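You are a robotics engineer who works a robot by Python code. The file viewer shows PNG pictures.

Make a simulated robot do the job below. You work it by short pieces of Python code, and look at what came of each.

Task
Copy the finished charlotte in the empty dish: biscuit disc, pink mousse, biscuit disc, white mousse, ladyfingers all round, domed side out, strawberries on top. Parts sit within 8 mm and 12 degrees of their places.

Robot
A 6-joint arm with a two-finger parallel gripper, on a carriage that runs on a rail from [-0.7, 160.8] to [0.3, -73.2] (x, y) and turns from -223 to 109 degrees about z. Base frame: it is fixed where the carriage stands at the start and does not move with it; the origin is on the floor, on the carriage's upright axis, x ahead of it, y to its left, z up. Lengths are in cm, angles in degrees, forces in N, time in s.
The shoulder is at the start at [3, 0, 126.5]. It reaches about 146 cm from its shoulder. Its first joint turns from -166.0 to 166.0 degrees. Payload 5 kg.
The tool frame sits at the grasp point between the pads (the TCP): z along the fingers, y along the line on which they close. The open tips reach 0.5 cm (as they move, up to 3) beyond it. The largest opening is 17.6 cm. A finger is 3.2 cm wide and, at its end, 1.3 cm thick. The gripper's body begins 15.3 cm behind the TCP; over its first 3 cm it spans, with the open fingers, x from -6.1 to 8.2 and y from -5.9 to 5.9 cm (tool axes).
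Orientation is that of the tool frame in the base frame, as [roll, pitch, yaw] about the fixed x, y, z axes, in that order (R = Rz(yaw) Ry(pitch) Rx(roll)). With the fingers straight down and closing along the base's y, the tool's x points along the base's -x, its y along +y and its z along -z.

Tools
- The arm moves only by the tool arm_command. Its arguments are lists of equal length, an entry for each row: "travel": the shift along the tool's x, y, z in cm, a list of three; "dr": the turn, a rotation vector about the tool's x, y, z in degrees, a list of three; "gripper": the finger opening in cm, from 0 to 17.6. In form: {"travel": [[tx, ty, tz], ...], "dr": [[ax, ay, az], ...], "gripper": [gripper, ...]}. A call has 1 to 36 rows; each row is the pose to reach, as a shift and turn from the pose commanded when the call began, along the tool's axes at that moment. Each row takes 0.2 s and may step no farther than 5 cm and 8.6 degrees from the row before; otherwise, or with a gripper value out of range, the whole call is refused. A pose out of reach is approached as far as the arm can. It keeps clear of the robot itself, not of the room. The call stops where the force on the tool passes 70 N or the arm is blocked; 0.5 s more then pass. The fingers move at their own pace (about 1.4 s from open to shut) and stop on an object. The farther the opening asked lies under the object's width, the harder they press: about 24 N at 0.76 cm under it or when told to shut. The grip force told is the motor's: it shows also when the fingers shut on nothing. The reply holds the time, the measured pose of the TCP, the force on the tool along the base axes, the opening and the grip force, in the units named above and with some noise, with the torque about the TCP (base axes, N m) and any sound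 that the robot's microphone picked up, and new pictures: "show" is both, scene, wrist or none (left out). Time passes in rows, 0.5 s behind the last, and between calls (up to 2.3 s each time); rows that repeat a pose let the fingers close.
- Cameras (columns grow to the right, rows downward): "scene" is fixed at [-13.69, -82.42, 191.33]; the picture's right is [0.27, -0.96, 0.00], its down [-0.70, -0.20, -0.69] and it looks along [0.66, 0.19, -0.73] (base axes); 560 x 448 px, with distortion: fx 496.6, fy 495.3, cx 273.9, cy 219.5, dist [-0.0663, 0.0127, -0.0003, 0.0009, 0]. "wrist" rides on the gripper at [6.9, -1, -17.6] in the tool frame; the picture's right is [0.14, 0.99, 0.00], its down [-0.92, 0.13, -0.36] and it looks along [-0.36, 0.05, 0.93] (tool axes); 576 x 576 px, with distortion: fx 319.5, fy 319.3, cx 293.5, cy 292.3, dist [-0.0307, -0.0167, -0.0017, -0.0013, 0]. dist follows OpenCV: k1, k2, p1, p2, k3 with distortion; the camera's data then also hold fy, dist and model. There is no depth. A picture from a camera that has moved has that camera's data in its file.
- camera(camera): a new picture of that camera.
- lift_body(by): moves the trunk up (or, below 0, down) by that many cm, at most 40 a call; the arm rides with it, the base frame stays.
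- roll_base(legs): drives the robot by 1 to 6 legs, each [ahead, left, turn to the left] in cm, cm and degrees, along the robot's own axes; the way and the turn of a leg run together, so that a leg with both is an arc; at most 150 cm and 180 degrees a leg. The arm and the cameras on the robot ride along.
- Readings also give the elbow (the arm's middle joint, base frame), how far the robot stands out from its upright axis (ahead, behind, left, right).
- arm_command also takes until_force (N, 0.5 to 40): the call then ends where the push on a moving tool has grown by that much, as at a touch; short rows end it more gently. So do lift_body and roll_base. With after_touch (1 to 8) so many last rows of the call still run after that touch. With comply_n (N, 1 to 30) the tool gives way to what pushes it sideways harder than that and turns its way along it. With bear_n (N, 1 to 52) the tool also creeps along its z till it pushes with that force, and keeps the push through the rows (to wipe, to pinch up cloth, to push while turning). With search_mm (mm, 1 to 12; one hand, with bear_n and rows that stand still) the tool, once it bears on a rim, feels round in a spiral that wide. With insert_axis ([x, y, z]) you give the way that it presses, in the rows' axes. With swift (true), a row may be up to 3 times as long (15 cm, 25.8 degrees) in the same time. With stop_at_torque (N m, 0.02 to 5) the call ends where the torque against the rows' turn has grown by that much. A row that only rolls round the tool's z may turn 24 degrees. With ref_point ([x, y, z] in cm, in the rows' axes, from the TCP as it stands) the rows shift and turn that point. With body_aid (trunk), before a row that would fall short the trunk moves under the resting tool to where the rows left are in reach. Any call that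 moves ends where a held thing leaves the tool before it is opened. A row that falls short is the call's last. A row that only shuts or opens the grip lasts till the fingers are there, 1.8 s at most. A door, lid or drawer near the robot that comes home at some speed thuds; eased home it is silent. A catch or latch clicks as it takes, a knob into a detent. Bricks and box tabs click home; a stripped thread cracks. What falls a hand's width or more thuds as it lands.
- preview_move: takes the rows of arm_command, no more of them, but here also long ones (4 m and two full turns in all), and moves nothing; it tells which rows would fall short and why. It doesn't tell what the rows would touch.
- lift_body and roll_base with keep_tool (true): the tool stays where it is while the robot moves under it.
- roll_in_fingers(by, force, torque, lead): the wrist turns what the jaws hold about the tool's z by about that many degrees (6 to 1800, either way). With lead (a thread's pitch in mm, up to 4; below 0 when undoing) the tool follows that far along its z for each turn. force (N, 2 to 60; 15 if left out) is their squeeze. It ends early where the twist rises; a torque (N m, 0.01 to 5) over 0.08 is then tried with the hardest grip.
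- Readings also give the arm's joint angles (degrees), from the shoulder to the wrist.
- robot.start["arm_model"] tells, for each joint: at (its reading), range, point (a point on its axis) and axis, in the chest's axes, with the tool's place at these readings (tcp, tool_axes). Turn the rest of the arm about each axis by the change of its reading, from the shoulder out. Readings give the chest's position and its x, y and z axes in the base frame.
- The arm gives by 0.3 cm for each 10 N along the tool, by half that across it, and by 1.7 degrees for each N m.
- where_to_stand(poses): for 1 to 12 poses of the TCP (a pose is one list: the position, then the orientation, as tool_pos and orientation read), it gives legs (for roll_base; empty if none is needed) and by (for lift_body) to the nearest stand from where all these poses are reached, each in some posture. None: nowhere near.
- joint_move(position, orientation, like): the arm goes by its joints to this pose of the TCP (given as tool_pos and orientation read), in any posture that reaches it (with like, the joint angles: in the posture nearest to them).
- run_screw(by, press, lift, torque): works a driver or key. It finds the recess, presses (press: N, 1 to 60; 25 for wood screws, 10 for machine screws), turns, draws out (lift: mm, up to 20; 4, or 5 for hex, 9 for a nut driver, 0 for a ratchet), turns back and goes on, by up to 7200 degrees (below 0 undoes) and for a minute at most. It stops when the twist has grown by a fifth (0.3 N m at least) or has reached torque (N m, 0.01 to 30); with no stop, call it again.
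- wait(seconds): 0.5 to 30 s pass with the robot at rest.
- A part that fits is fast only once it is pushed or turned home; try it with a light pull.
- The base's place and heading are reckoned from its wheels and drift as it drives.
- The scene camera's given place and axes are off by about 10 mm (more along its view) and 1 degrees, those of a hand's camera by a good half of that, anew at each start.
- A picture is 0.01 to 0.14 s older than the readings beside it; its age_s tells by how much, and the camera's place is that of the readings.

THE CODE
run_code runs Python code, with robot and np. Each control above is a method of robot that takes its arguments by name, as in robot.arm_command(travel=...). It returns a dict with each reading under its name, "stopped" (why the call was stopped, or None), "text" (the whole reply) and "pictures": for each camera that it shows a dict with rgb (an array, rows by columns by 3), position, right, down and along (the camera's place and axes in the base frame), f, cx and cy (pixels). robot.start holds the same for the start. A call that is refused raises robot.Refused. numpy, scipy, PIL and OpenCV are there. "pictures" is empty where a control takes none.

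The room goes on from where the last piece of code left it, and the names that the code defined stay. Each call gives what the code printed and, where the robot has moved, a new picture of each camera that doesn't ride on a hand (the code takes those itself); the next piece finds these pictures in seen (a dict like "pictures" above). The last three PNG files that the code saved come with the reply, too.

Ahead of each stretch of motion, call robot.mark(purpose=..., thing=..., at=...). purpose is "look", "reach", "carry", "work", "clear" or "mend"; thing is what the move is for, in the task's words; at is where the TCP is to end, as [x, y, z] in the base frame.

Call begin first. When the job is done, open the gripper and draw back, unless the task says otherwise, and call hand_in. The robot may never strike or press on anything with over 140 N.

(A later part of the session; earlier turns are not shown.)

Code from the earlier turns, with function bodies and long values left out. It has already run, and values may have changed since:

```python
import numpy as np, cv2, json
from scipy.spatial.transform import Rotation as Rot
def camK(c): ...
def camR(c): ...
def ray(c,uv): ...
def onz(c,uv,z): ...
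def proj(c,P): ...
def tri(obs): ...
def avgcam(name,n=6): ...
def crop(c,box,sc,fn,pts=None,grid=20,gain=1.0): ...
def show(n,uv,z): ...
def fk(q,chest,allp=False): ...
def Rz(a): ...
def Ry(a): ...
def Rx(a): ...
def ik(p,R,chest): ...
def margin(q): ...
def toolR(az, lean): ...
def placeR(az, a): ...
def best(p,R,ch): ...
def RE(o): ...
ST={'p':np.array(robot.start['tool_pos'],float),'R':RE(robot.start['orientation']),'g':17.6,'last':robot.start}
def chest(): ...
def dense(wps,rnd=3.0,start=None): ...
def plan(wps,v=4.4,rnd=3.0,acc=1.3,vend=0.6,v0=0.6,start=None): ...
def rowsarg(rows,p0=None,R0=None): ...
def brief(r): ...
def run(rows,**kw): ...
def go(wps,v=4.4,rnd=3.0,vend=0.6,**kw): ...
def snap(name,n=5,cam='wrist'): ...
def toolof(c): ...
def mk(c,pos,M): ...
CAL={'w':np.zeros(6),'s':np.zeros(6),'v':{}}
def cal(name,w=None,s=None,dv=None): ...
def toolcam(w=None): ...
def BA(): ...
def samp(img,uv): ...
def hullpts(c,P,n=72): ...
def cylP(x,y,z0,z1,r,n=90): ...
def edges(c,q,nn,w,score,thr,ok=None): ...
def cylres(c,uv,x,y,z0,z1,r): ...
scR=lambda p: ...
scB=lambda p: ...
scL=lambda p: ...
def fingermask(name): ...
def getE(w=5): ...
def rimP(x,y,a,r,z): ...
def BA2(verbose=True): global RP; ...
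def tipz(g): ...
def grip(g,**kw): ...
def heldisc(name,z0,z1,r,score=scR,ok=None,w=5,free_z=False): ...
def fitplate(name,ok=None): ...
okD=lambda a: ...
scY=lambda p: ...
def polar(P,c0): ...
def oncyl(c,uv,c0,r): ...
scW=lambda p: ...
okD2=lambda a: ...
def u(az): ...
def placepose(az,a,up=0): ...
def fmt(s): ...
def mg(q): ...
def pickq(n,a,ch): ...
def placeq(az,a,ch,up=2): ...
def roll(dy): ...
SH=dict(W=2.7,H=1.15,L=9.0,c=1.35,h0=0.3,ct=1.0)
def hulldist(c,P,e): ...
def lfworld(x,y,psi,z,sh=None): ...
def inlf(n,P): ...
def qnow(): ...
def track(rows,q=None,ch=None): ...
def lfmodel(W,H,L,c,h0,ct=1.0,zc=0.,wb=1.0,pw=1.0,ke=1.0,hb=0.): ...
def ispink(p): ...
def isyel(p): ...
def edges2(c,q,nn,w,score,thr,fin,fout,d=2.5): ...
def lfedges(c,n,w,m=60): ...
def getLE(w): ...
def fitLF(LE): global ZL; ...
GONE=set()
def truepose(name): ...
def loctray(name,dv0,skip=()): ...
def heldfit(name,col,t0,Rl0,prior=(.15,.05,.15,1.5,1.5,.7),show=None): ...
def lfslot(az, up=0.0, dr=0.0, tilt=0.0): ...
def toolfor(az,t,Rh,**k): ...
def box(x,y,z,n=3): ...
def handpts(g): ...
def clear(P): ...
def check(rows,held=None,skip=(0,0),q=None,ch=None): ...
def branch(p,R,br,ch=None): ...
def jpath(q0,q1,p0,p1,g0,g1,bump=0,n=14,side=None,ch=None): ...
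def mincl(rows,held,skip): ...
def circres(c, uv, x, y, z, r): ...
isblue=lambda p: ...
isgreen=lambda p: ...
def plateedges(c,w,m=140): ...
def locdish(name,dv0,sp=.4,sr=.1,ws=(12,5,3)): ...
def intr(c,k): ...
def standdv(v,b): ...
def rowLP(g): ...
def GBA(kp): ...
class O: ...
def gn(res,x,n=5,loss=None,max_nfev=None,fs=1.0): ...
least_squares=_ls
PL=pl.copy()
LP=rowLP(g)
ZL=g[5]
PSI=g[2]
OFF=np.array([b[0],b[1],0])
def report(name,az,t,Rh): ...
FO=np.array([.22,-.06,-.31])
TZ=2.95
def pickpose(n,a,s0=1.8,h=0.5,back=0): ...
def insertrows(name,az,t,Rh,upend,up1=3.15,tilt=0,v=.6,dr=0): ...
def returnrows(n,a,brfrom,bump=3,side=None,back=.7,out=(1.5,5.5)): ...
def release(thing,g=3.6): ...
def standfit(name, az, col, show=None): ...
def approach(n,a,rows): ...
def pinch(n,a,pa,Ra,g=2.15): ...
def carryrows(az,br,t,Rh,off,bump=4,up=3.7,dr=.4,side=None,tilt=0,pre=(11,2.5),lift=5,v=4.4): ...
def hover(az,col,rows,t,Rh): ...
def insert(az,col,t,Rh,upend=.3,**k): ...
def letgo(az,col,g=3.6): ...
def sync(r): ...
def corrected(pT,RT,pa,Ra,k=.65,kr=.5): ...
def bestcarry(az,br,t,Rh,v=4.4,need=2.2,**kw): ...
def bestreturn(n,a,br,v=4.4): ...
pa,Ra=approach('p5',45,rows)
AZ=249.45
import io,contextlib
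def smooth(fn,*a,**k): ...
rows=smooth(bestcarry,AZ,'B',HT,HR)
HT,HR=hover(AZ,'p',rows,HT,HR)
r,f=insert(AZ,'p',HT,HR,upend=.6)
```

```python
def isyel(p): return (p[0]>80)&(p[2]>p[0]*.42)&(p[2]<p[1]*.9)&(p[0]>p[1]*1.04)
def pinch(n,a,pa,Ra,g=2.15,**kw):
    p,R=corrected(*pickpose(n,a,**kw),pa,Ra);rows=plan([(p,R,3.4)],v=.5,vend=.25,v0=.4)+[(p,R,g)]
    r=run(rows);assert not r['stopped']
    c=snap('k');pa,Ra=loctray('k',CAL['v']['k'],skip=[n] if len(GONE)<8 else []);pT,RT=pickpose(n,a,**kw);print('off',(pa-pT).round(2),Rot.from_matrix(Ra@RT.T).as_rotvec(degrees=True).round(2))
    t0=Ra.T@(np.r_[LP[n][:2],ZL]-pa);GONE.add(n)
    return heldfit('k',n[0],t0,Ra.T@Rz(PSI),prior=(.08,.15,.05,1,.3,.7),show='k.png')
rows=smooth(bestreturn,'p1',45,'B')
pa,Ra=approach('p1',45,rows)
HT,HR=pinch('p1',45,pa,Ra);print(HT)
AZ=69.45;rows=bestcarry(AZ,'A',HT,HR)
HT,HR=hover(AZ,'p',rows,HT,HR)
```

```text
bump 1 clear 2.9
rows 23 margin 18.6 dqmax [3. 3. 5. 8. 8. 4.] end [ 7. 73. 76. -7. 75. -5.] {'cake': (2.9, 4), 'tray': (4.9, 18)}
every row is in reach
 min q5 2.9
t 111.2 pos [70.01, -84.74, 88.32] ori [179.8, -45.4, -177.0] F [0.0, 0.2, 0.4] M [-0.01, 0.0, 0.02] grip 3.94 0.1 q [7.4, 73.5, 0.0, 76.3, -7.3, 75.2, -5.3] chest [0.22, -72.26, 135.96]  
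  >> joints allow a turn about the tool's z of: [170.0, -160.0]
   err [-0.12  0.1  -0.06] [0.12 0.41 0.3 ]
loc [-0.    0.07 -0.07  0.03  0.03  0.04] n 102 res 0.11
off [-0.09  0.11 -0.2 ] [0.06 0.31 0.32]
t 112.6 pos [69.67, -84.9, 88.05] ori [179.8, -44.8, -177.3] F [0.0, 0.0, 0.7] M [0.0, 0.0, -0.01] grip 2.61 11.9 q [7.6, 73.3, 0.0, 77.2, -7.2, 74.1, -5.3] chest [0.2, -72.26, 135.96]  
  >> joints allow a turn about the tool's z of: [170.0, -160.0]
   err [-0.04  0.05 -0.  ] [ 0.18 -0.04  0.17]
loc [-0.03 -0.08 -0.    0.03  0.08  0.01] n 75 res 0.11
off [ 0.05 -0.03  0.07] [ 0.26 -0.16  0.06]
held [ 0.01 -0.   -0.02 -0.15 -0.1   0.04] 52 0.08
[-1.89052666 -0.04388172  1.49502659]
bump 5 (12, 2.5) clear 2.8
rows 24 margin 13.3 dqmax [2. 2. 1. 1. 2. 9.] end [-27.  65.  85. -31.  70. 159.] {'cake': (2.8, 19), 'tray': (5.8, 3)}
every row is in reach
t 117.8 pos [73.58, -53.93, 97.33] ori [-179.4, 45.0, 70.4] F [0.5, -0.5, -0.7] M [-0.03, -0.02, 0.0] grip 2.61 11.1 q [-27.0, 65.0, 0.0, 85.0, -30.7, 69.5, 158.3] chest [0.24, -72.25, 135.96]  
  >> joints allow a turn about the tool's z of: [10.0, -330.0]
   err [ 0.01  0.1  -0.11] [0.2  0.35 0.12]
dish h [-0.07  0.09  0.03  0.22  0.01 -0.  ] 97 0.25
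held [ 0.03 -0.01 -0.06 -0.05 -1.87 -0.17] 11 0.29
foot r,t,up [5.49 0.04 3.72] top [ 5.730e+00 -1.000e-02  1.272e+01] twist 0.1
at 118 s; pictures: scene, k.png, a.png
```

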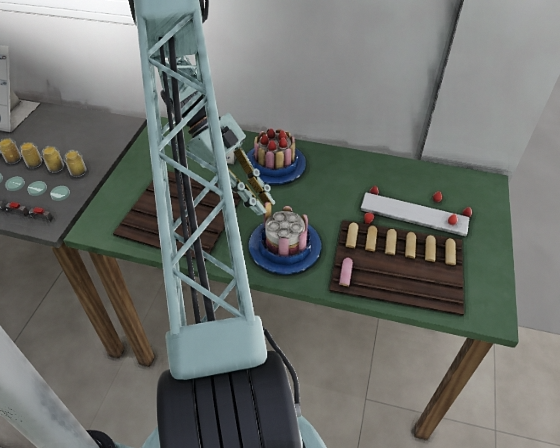

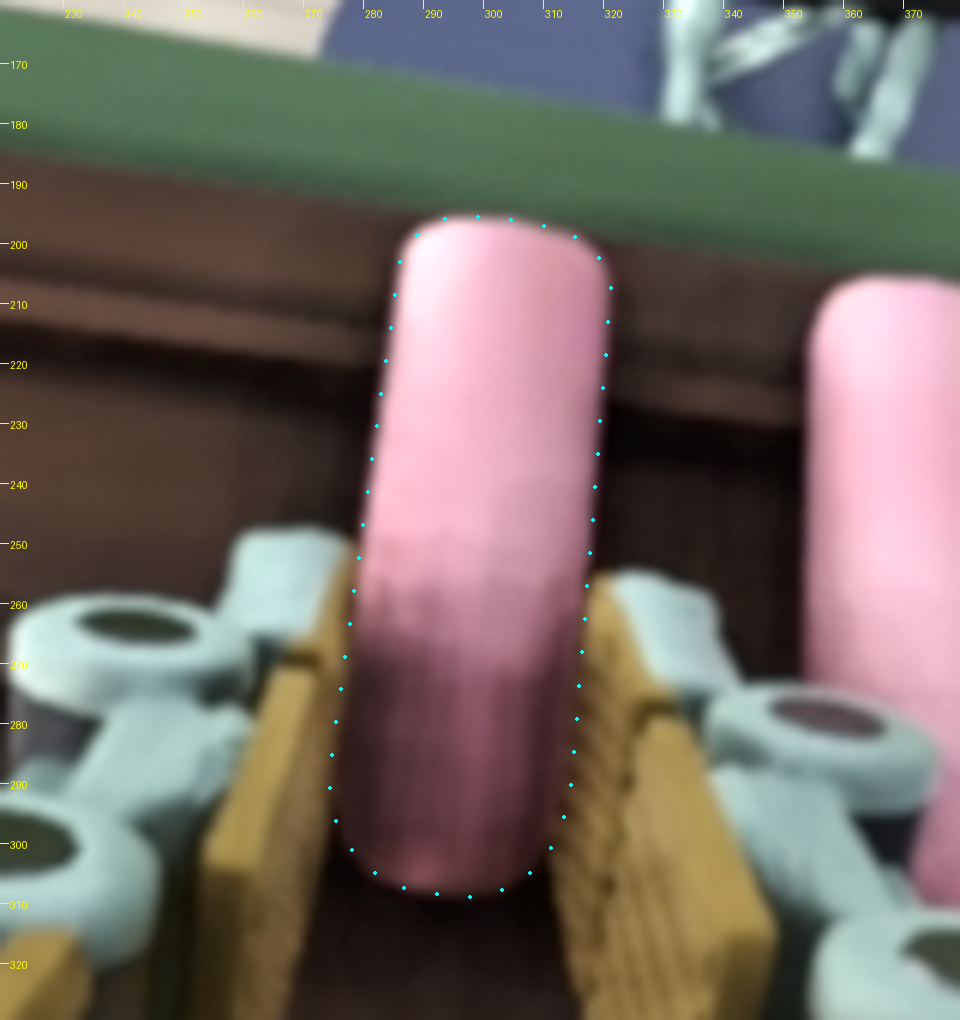

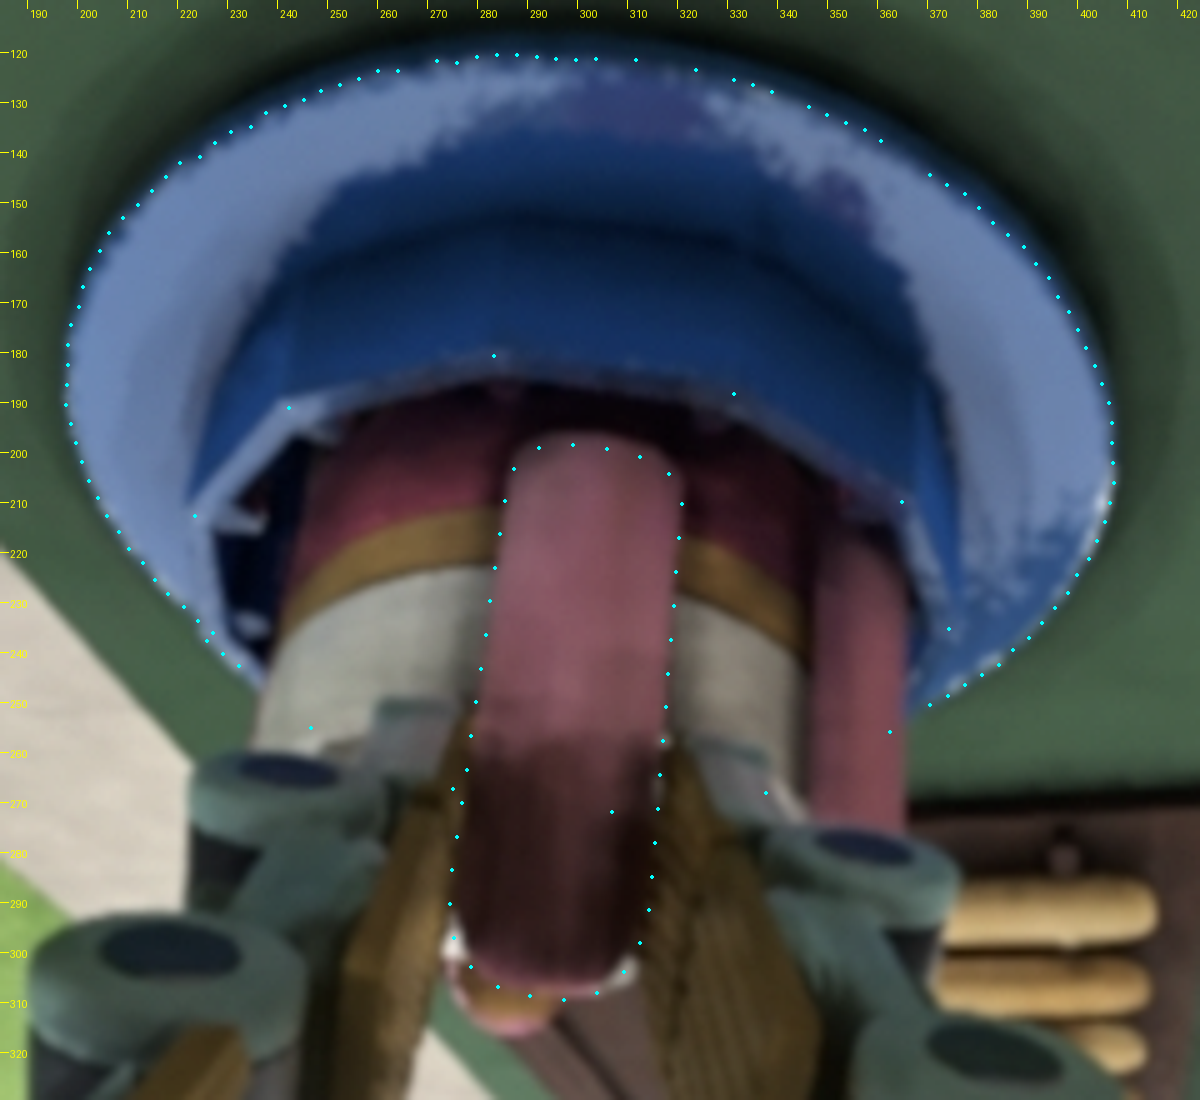

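```python
def ispink(p): return (p[0]>p[1]*1.15)&(p[2]>p[1]*.95)&(p[0]>35)
def isyel(p): return (p[0]>40)&(p[2]>p[0]*.38)&(p[2]<p[1]*.92)&(p[0]>p[1]*1.02)
pa,Ra=truepose('k');HT,HR=heldfit('k','p',Ra.T@(np.r_[LP['p1'][:2],ZL]-pa),Ra.T@Rz(PSI),prior=(.08,.15,.05,1,.3,.7))
HT,HR=heldfit('h','p',HT,HR,prior=(.05,.05,.05,.5,.7,.5),show='k.png');f,tp=report('h',AZ,HT,HR)
assert abs(f[0]-tp[0])<.2
r,f=insert(AZ,'p',HT,HR,upend=.6,dr=.03)
if not r['stopped'] and abs(f[0]-5.42)<.3 and abs(f[1])<.13: letgo(AZ,'p')
```

```text
held [ 0.01 -0.01 -0.02 -0.06 -0.1  -0.08] 60 0.1
held [ 0.01  0.   -0.04 -0.06  0.17 -0.07] 39 0.22
foot r,t,up [5.77 0.04 3.69] top [ 5.690e+00 -1.000e-02  1.269e+01] twist 0.1
t 119.5 pos [73.38, -54.35, 94.23] ori [-179.9, 45.5, 70.2] F [-0.2, -0.5, -0.8] M [0.0, 0.02, -0.04] grip 2.61 11.5 q [-27.0, 67.3, 0.0, 84.3, -31.3, 68.4, 159.5] chest [0.25, -72.25, 135.96]  
  >> joints allow a turn about the tool's z of: [10.0, -330.0]
   err [-0.1  -0.08 -0.1 ] [-0.04  0.12  0.36]
dish h2 [-0.13  0.11  0.13  0.29 -0.   -0.  ] 61 0.25
foot r,t,up [5.42 0.08 0.62] top [5.41 0.08 9.62] twist 0.2
t 120.0 pos [73.36, -54.34, 94.28] ori [-179.8, 45.3, 70.3] F [0.4, 0.1, -0.2] M [-0.01, -0.04, 0.02] grip 3.64 0.1 q [-27.0, 67.2, 0.0, 84.4, -31.3, 68.2, 159.5] chest [0.22, -72.26, 135.96]  
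  >> mean force: [0.27, -0.08, 0.11]
  >> joints allow a turn about the tool's z of: [10.0, -330.0]
   err [-0.12 -0.07 -0.05] [0.17 0.12 0.39]
dish h3 [ 0.1   0.04 -0.06  0.4  -0.03  0.  ] 60 0.27
at 120 s; pictures: scene, k.png, a.png, b.png
```

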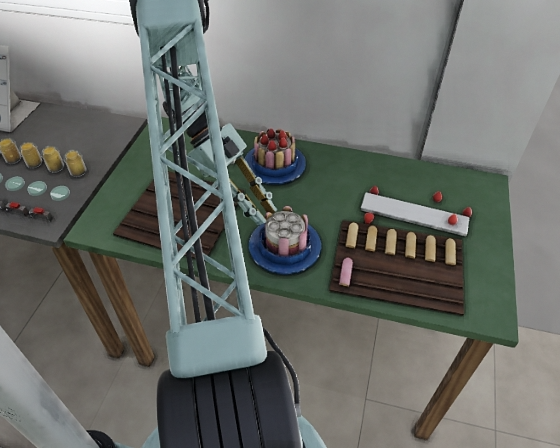

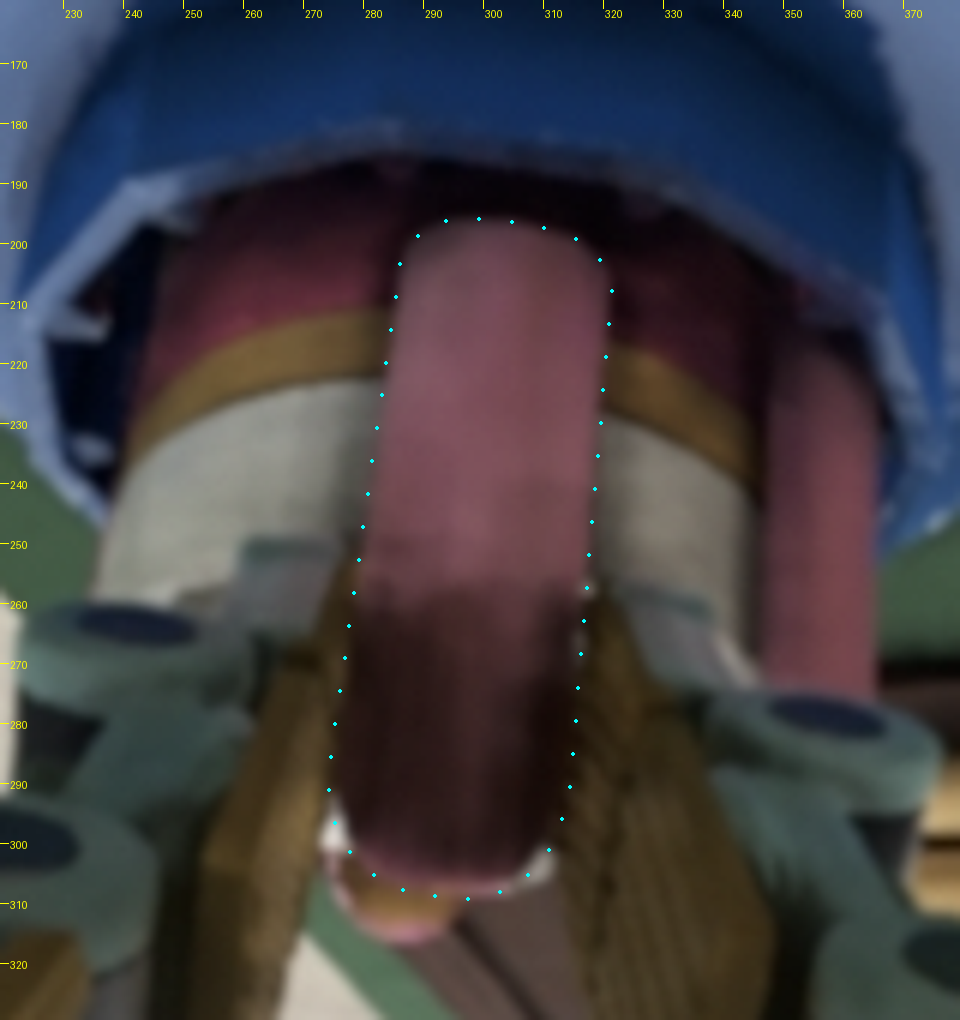

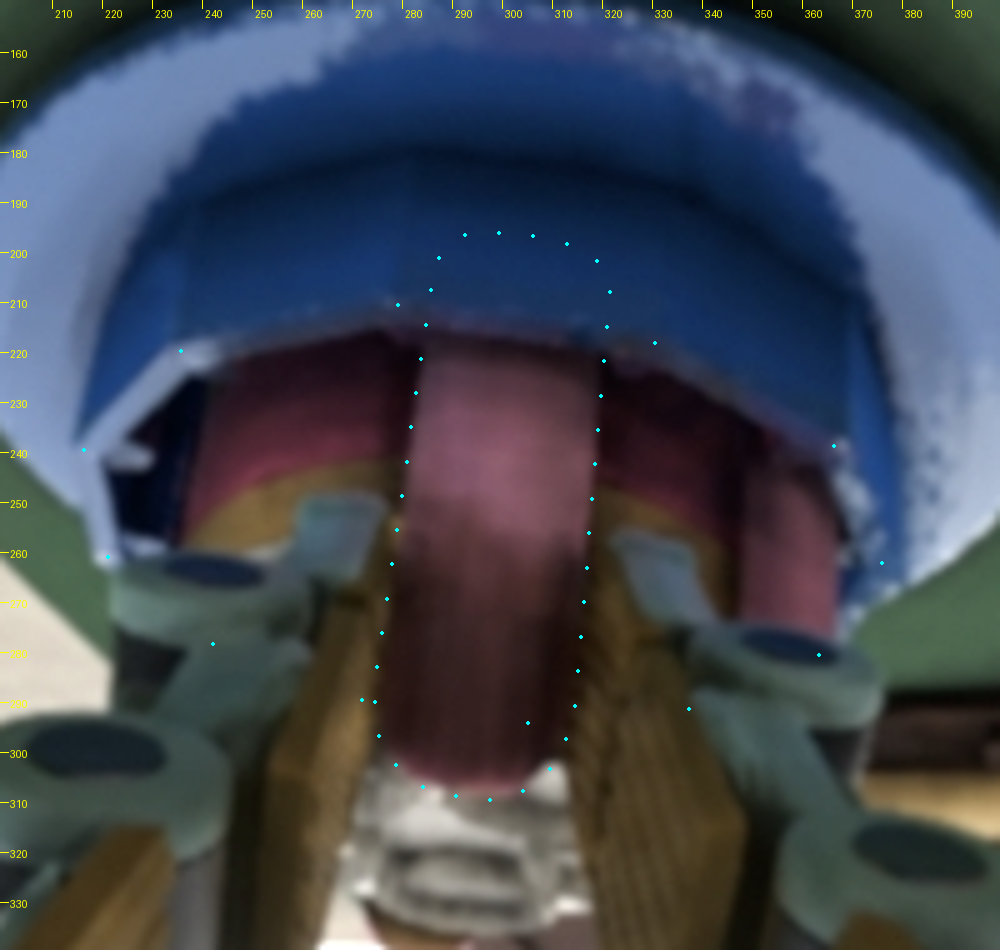

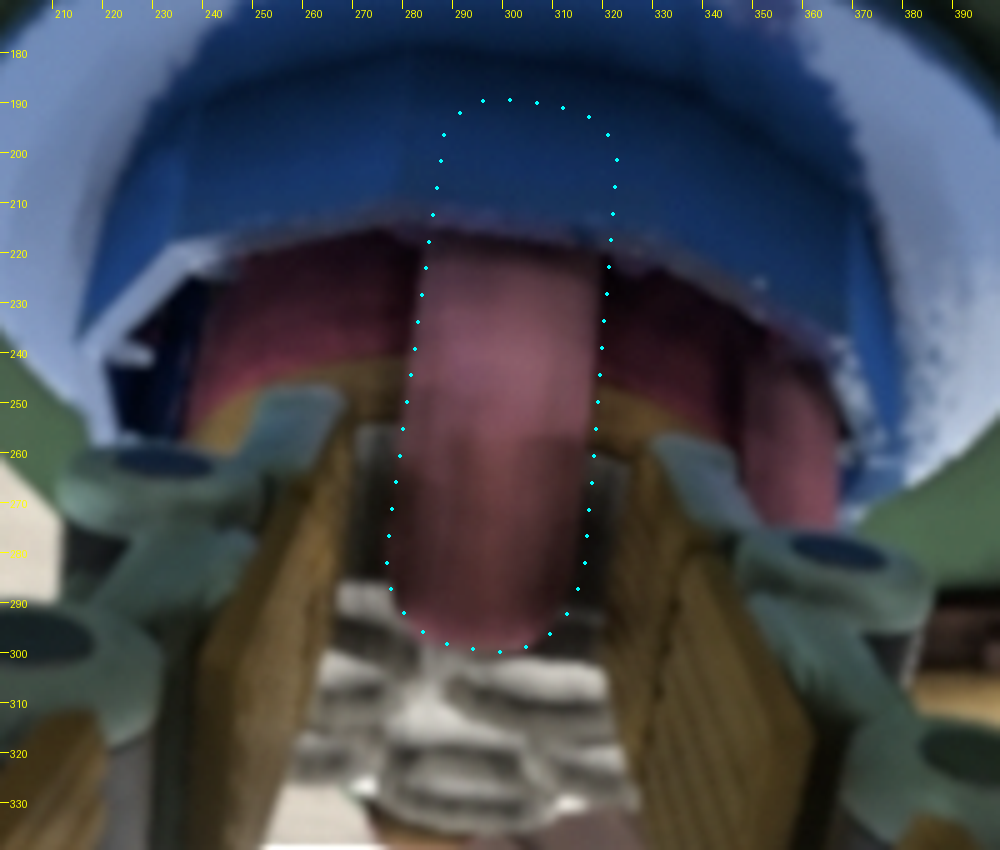

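```python
def locdish(name,dv0,sp=.4,sr=.1,ws=(12,5,3)):
    dv=np.array(dv0,float);dv[3:]=0;d0=dv.copy()
    for w in tuple(ws)+(2,):
        e=plateedges(cal(name,dv=dv),w)
        o=least_squares(lambda x:np.r_[circres(cal(name,dv=x),e,*PL),(x[:3]-d0[:3])/.2*.3,x[3:]/.025*.3],dv,loss='soft_l1',f_scale=.3);dv=o.x
    CAL['v'][name]=dv;print('dish',name,dv.round(2),len(e),np.median(np.abs(o.fun)).round(2));return e
rows=bestreturn('p0',45,'A')
pa,Ra=approach('p0',45,rows)
HT,HR=pinch('p0',45,pa,Ra);print(HT);HK=(HT,HR)
AZ=129.45;rows=smooth(bestcarry,AZ,'B',HT,HR)
HT,HR=hover(AZ,'p',rows,HT,HR)
```

```text
bump 6 clear 2.5
rows 24 margin 12.7 dqmax [2. 2. 1. 1. 2. 9.] end [ 4. 73. 78. -5. 74. -3.] {'cake': (2.5, 3), 'tray': (5.7, 19)}
every row is in reach
t 125.4 pos [69.74, -79.46, 88.19] ori [-180.0, -45.4, -177.3] F [-1.0, 0.3, -0.2] M [-0.04, 0.04, -0.02] grip 3.93 0.2 q [4.0, 73.2, 0.0, 77.6, -4.9, 74.5, -3.3] chest [0.24, -72.26, 135.96]  
  >> joints allow a turn about the tool's z of: [170.0, -160.0]
   err [-0.15 -0.01 -0.19] [-0.02  0.4   0.15]
loc [ 0.04  0.08 -0.04  0.02  0.02  0.02] n 73 res 0.14
off [-0.08  0.05 -0.25] [-0.05  0.54  0.11]
t 126.6 pos [69.28, -79.43, 88.02] ori [179.9, -44.8, -177.3] F [0.2, -0.8, -0.6] M [0.01, -0.01, 0.0] grip 2.58 11.5 q [4.1, 72.8, 0.0, 78.8, -4.8, 73.0, -3.4] chest [0.22, -72.26, 135.96]  
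  >> joints allow a turn about the tool's z of: [170.0, -160.0]
   err [-0.18  0.09 -0.08] [0.06 0.07 0.13]
loc [ 0.03  0.08  0.01 -0.    0.    0.01] n 30 res 0.1
off [-0.06  0.09  0.03] [ 0.05 -0.18  0.11]
held [-0.01  0.09  0.01 -0.25  0.03  0.32] 60 0.11
[-1.90335993 -0.05789855  1.3967844 ]
bump 5 (12, 2.5) clear 2.4
rows 23 margin 13.8 dqmax [5. 4. 5. 8. 8. 3.] end [-37.  57. 126.  84. -45.   5.] {'cake': (2.4, 9), 'tray': (5.6, 3)}
every row is in reach
 min q5 3.5
t 131.7 pos [65.51, -55.4, 97.28] ori [179.7, 45.2, 129.6] F [0.4, 0.4, -1.0] M [0.0, -0.03, -0.02] grip 2.58 10.9 q [-36.5, 56.6, 0.0, 126.6, 83.5, -45.5, 4.7] chest [0.2, -72.26, 135.96]  
  >> joints allow a turn about the tool's z of: [160.0, -170.0]
   err [-0.01 -0.01 -0.07] [0.02 0.01 0.07]
dish h [-0.11  0.03 -0.07  0.01 -0.02 -0.  ] 75 0.26
held [-0.06  0.01 -0.03 -0.1  -0.47 -0.06] 50 0.22
foot r,t,up [5.8  0.05 3.66] top [ 5.89  0.06 12.66] twist 0.1
at 132 s; pictures: scene, k.png, a.png
```

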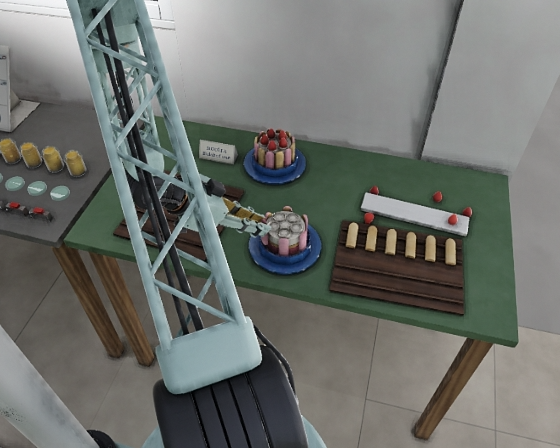

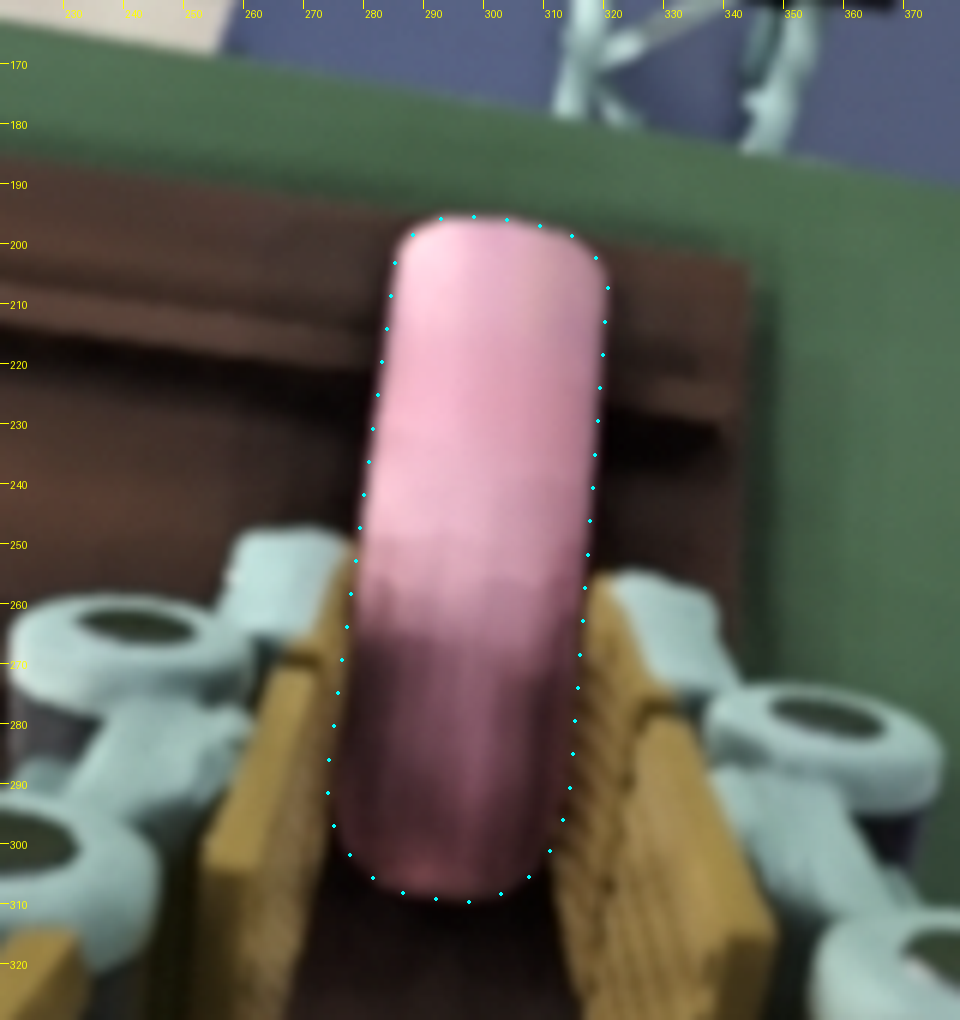

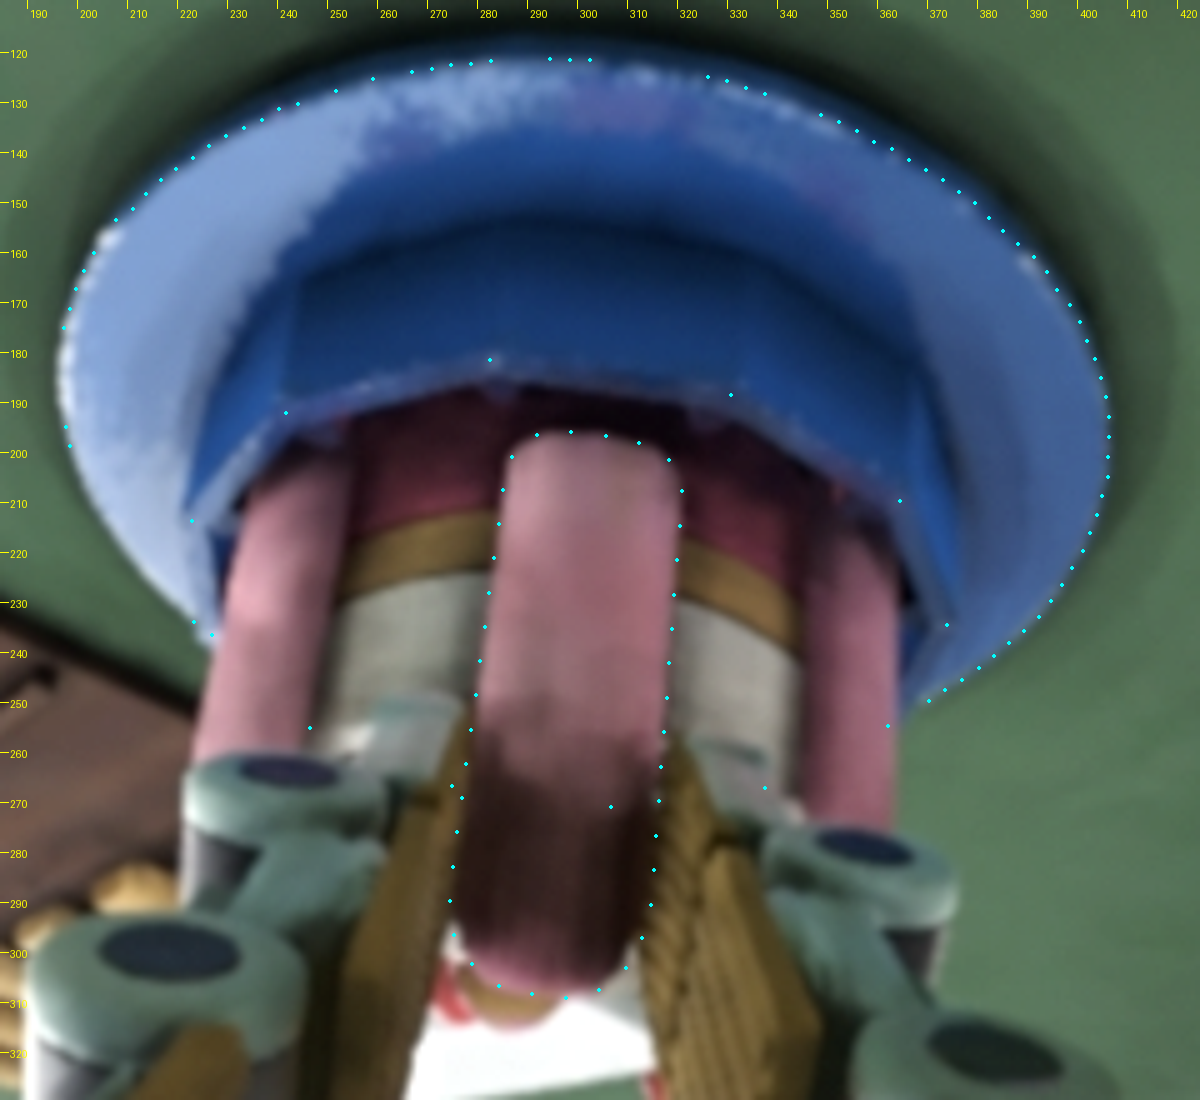

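```python
r,f=insert(AZ,'p',HT,HR,upend=.6,dr=.03)
if not r['stopped'] and abs(f[0]-5.42)<.3 and abs(f[1])<.13: letgo(AZ,'p')
from scipy.spatial import ConvexHull
def densepts(sh):
    M=lfmodel(**sh);h=ConvexHull(M);out=[]
    for s in h.simplices:
        a,b,c=M[s];w=np.random.dirichlet([1,1,1],25);out.append(w@np.array([a,b,c]))
    P=np.concatenate(out+[M]);return P[P[:,0]>-2.5]
SH2=dict(SH);SH2['H']=1.08;NB=densepts(SH2)
def padgap(a,up,tilt,g,s0=1.75,h=.5,dr=0,nbdr=0):
    p,R=pickpose('y0',a,s0=s0,h=h);t=R.T@(np.r_[LP['y0'][:2],ZL]-p);Rh=R.T@Rz(PSI)
    pt,Rt=toolfor(0,t,Rh,up=up,tilt=tilt,dr=dr);o,Rl=lfslot(30,dr=nbdr);P=((NB@Rl.T+o)-pt)@Rt-FO;P[:,1]=np.abs(P[:,1])
    def bx(lo,hi):
        d=np.maximum(np.array(lo)-P,P-np.array(hi));return np.where((d>0).any(1),np.linalg.norm(np.maximum(d,0),axis=1),d.max(1)).min()
    return min(bx([-1.6,g/2,TZ-3.3],[1.6,g/2+1.3,TZ]),bx([-1.8,g/2,-6],[1.8,g/2+2.7,TZ-2.8]))
for a in(42,45,50):
    for tilt in(0,2,4):
        print(a,tilt,[round(padgap(a,up,tilt,3.2),2) for up in(1.2,1.4,1.6,1.8,2.0,2.2)])
```

```text
t 133.4 pos [65.69, -55.65, 94.2] ori [-179.9, 44.6, 130.0] F [-1.2, 0.2, -0.5] M [-0.03, -0.03, -0.01] grip 2.58 11.5 q [-35.8, 59.4, 0.0, 125.5, 81.3, -45.1, 6.8] chest [0.23, -72.25, 135.96]  
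  >> joints allow a turn about the tool's z of: [160.0, -180.0]
   err [-0.14  0.03 -0.12] [-0.08  0.24  0.17]
dish h2 [-0.22  0.08  0.    0.01 -0.01 -0.  ] 51 0.22
foot r,t,up [5.47 0.14 0.53] top [5.44 0.09 9.53] twist 0.2
42 0 [np.float64(-0.3), np.float64(-0.17), np.float64(-0.04), np.float64(0.1), np.float64(0.23), np.float64(0.37)]
42 2 [np.float64(-0.11), np.float64(0.02), np.float64(0.15), np.float64(0.28), np.float64(0.41), np.float64(0.54)]
42 4 [np.float64(0.09), np.float64(0.21), np.float64(0.34), np.float64(0.46), np.float64(0.58), np.float64(0.71)]
45 0 [np.float64(-0.31), np.float64(-0.17), np.float64(-0.03), np.float64(0.11), np.float64(0.25), np.float64(0.39)]
45 2 [np.float64(-0.13), np.float64(0.01), np.float64(0.15), np.float64(0.28), np.float64(0.42), np.float64(0.56)]
45 4 [np.float64(0.07), np.float64(0.2), np.float64(0.33), np.float64(0.47), np.float64(0.6), np.float64(0.73)]
50 0 [np.float64(-0.33), np.float64(-0.18), np.float64(-0.03), np.float64(0.12), np.float64(0.28), np.float64(0.43)]
50 2 [np.float64(-0.16), np.float64(-0.01), np.float64(0.13), np.float64(0.28), np.float64(0.43), np.float64(0.58)]
50 4 [np.float64(0.02), np.float64(0.16), np.float64(0.31), np.float64(0.45), np.float64(0.59), np.float64(0.74)]
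at 133 s; pictures: scene, a.png
```

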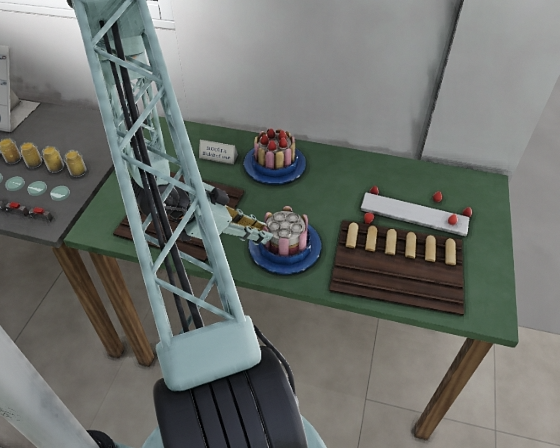

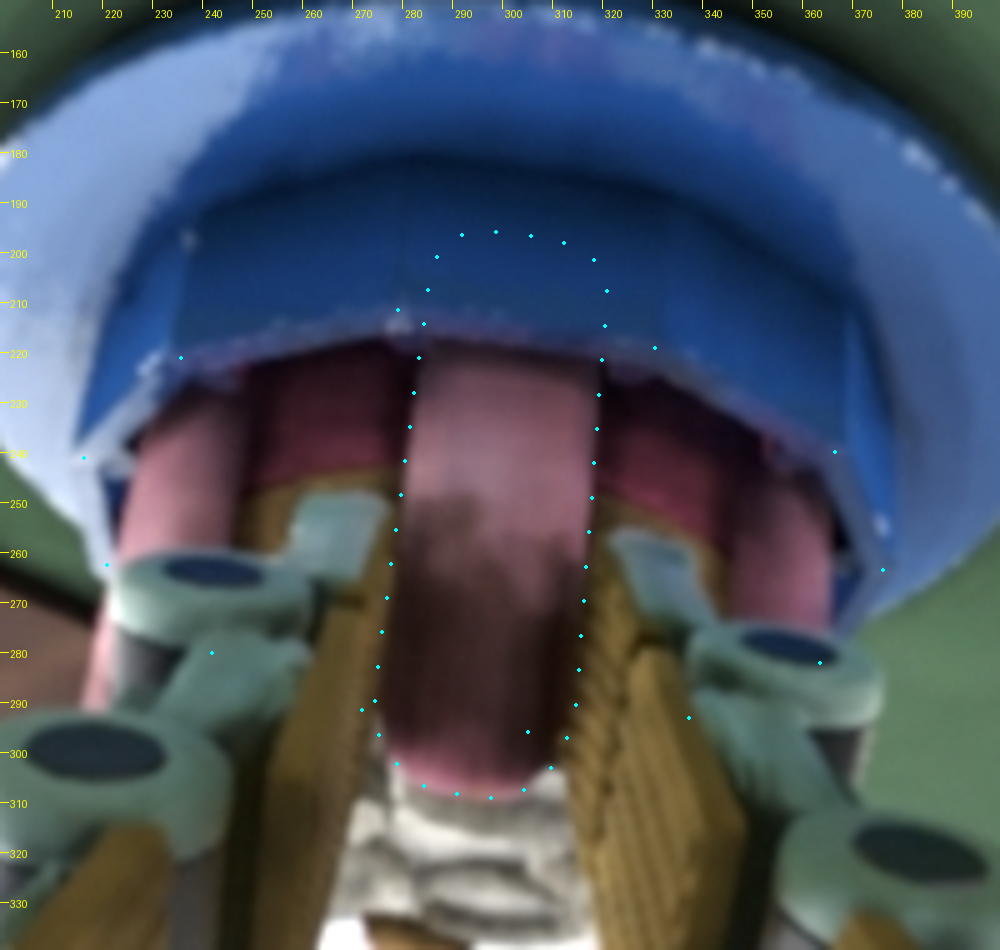

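```python
letgo(AZ,'p')
rows=smooth(bestreturn,'y4',45,'B')
pa,Ra=approach('y4',45,rows)
c=cal('k');crop(c,(60,130,576,420),3,'c.png',gain=1.3,pts=np.concatenate([lfedges(c,n,3) for n in LP if n not in GONE]))
print(inlf('y2',onz(c,[(400,278),(400,284)],ZL)).round(2))
```

```text
t 133.9 pos [65.68, -55.65, 94.22] ori [-179.8, 44.4, 130.0] F [-0.8, 0.5, 0.1] M [-0.02, 0.01, -0.02] grip 3.62 0.1 q [-35.8, 59.4, 0.0, 125.5, 81.2, -45.1, 6.7] chest [0.22, -72.26, 135.96]  
  >> mean force: [-0.04, -0.28, 0.14]
  >> joints allow a turn about the tool's z of: [160.0, -180.0]
   err [-0.15  0.03 -0.1 ] [0.03 0.43 0.1 ]
dish h3 [-0.23  0.09 -0.    0.01 -0.01 -0.  ] 50 0.25
bump 5 clear 2.3
rows 25 margin 10.5 dqmax [ 6.  6. 12.  6.  9.  2.] end [ 15.  89.  32. -12. 102. -15.] {'cake': (2.3, 3), 'tray': (5.7, 20), 'straw': (3.8, 20), 'wall': (4.3, 20)}
every row is in reach
 min q5 4.0
t 139.6 pos [83.74, -100.39, 88.34] ori [179.9, -45.4, -177.3] F [-0.8, 0.1, -0.5] M [-0.03, 0.04, 0.01] grip 3.92 0.1 q [14.8, 89.5, 0.0, 31.4, -12.4, 102.9, -15.1] chest [0.22, -72.26, 135.96]  
  >> joints allow a turn about the tool's z of: [180.0, -150.0]
   err [-0.1   0.03 -0.04] [0.05 0.4  0.07]
loc [ 0.03  0.01 -0.08  0.03 -0.01 -0.02] n 161 res 0.12
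off [-0.09  0.08 -0.13] [ 0.09  0.48 -0.  ]
[[-3.38 -3.05  0.  ]
 [-2.88 -3.07  0.  ]]
at 140 s; pictures: scene, b.png, c.png
```

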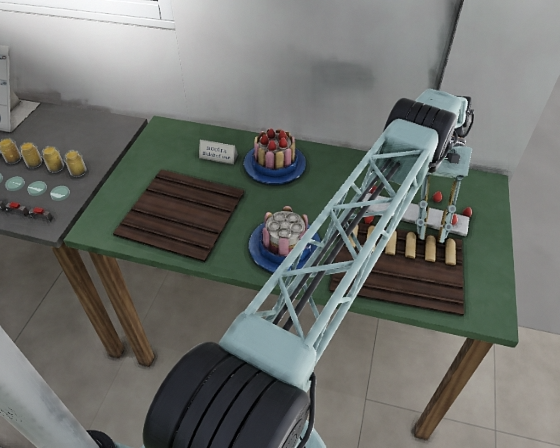

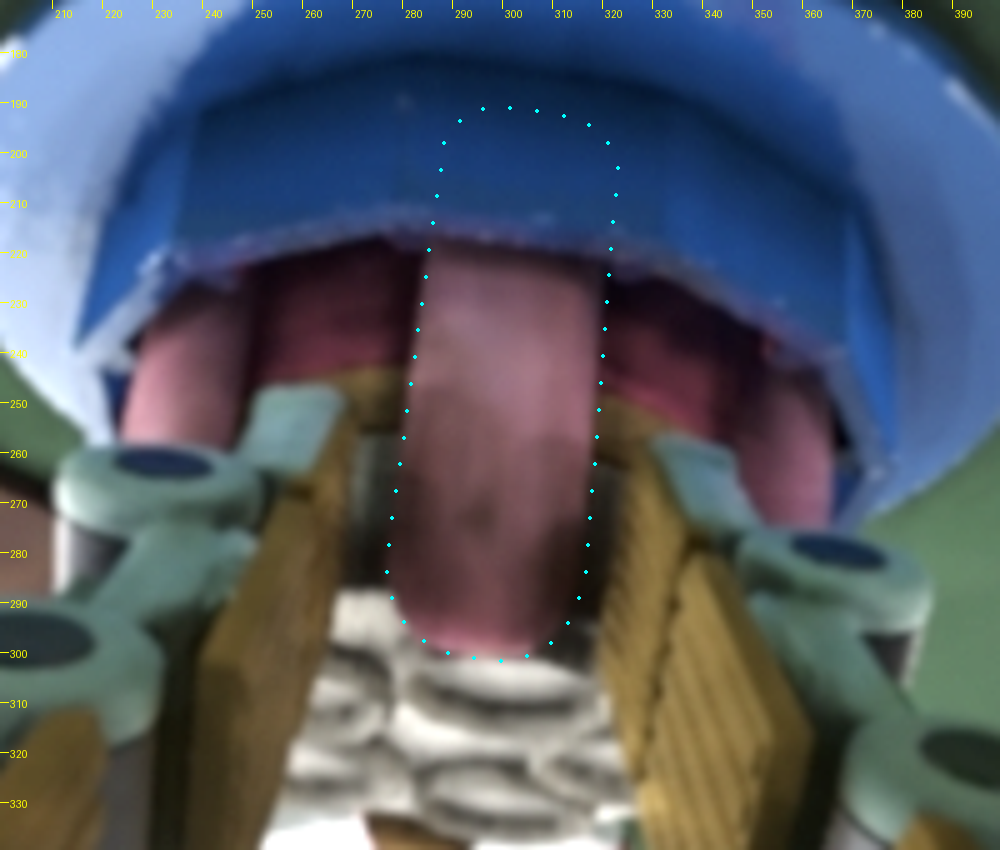

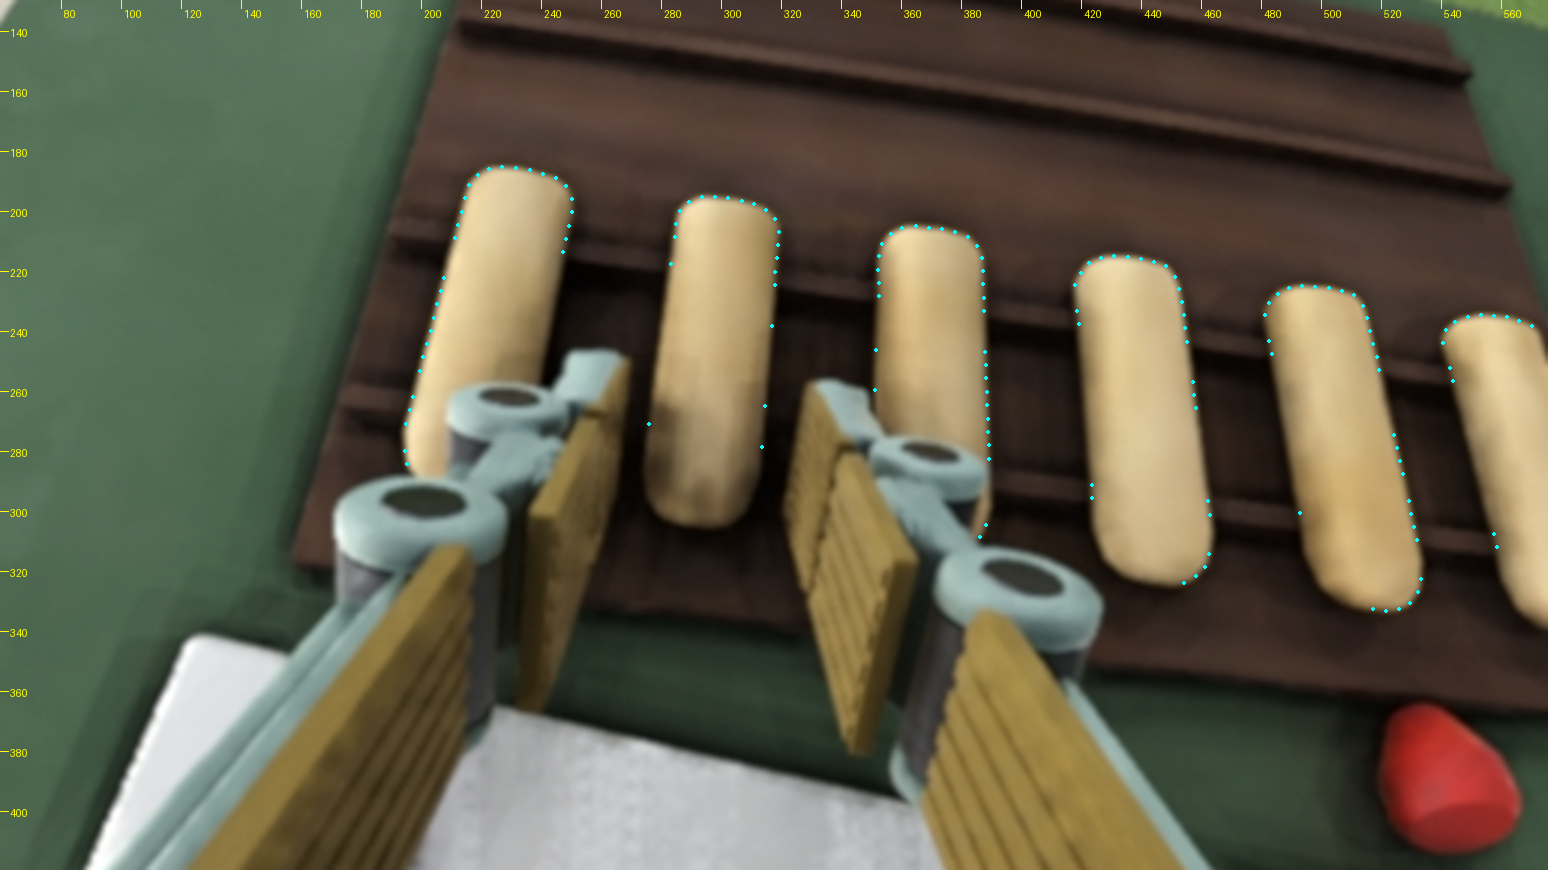

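```python
def isyel(p): return (p[0]>35)&(p[2]>p[0]*.33)&(p[2]<p[1]*.93)&(p[0]>p[1]*1.02)
def edges2(c,q,nn,w,score,thr,fin,fout,d=2.5):
    out=[]
    for a,b in zip(q,nn):
        e=edges(c,a[None],b[None],w,score,thr)
        if len(e):
            i,o=samp(c['rgb'],np.array([e[0]-d*b,e[0]+d*b]))
            if fin(i) and fout(o,i): out.append(e[0])
    return np.array(out).reshape(-1,2)
c=cal('k');print(samp(c['rgb'],np.array([[x,245.] for x in range(276,322,3)])).round().tolist())
HT,HR=pinch('y4',45,pa,Ra);print(HT);HK=(HT,HR)
AZ=279.45;rows=bestcarry(AZ,'A',HT,HR,tilt=1.5,dr=.6)
```

```text
[[23.0, 17.0, 13.0], [75.0, 61.0, 41.0], [153.0, 131.0, 93.0], [157.0, 135.0, 97.0], [165.0, 144.0, 106.0], [165.0, 145.0, 108.0], [163.0, 143.0, 106.0], [158.0, 138.0, 101.0], [152.0, 131.0, 94.0], [145.0, 125.0, 88.0], [140.0, 121.0, 84.0], [133.0, 113.0, 78.0], [117.0, 98.0, 65.0], [92.0, 77.0, 53.0], [20.0, 13.0, 7.0], [19.0, 13.0, 11.0]]
t 141.1 pos [83.28, -100.52, 87.96] ori [-179.8, -44.8, -177.4] F [-0.7, -0.5, 0.8] M [-0.03, 0.04, 0.02] grip 2.62 10.8 q [14.8, 88.7, 0.0, 33.9, -12.3, 100.8, -14.8] chest [0.22, -72.26, 135.96]  
  >> joints allow a turn about the tool's z of: [180.0, -150.0]
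   err [-0.14 -0.01 -0.04] [-0.09  0.04  0.18]
loc [-0.1   0.12  0.08  0.18  0.   -0.02] n 138 res 0.13
off [0.06 0.07 0.  ] [ 0.07 -0.13  0.03]
held [-0.01  0.09  0.   -0.43  0.07  0.58] 61 0.12
[-1.8128561  -0.03206328  1.45911333]
bump 4 (11.5, 2.5) clear 4.0
rows 23 margin 10.6 dqmax [ 1.  3.  4.  4.  3. 10.] end [  17.   60.  103.   52.   56. -161.] {'cake': (4.1, 18), 'tray': (5.0, 3), 'straw': (4.0, 3), 'wall': (4.0, 3)}
every row is in reach
at 141 s; pictures: scene, k.png
```

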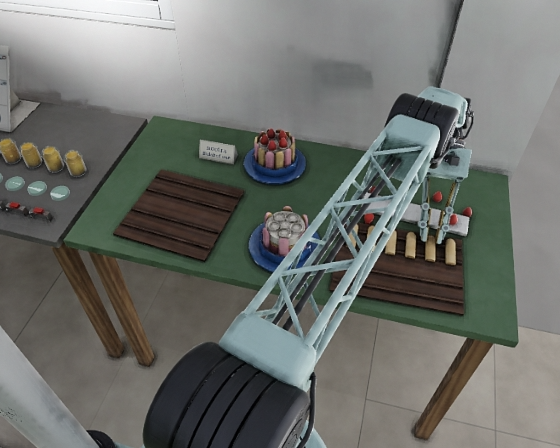

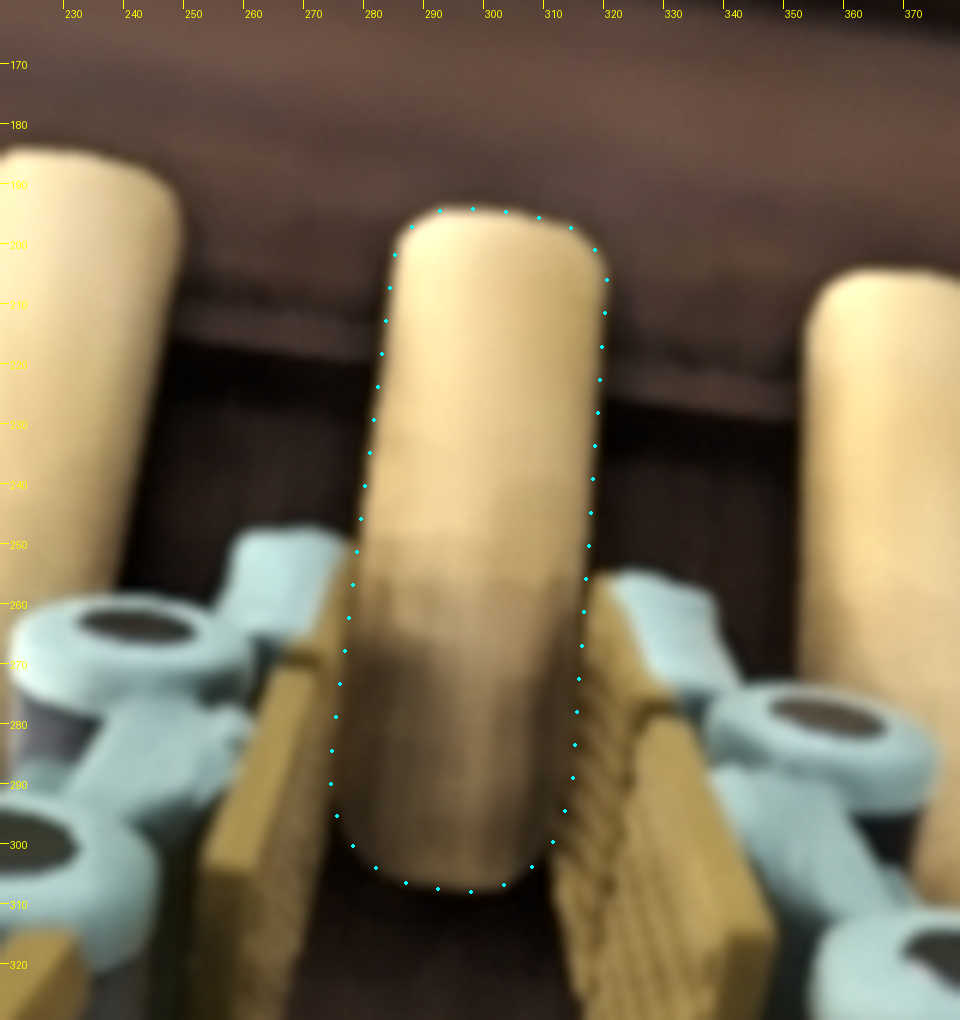

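```python
HT,HR=hover(AZ,'y',rows,HT,HR)
c=cal('h');crop(c,(215,165,385,325),7,'b.png',gain=1.6,grid=10,pts=np.concatenate([hullpts(c,lfmodel(**SH)@lfslot(AZ+d)[1].T+lfslot(AZ+d)[0],50)[0] for d in(-30,30)]))
```

```text
t 146.3 pos [71.95, -70.13, 97.3] ori [179.1, 46.7, -80.6] F [-0.4, 0.1, -0.6] M [-0.05, -0.02, 0.02] grip 2.62 11.3 q [16.7, 60.6, 0.0, 103.1, 51.6, 55.6, -161.5] chest [0.22, -72.25, 135.96]  
  >> joints allow a turn about the tool's z of: [330.0, -10.0]
   err [-0.1   0.03 -0.1 ] [-0.01  0.08  0.1 ]
dish h [ 0.03 -0.05 -0.09 -0.    0.01 -0.  ] 96 0.21
held [-0.01  0.01 -0.04 -0.05  0.11 -0.03] 59 0.18
foot r,t,up [ 6.   -0.24  3.63] top [ 6.21 -0.21 12.62] twist 0.1
at 146 s; pictures: scene, a.png, b.png
```

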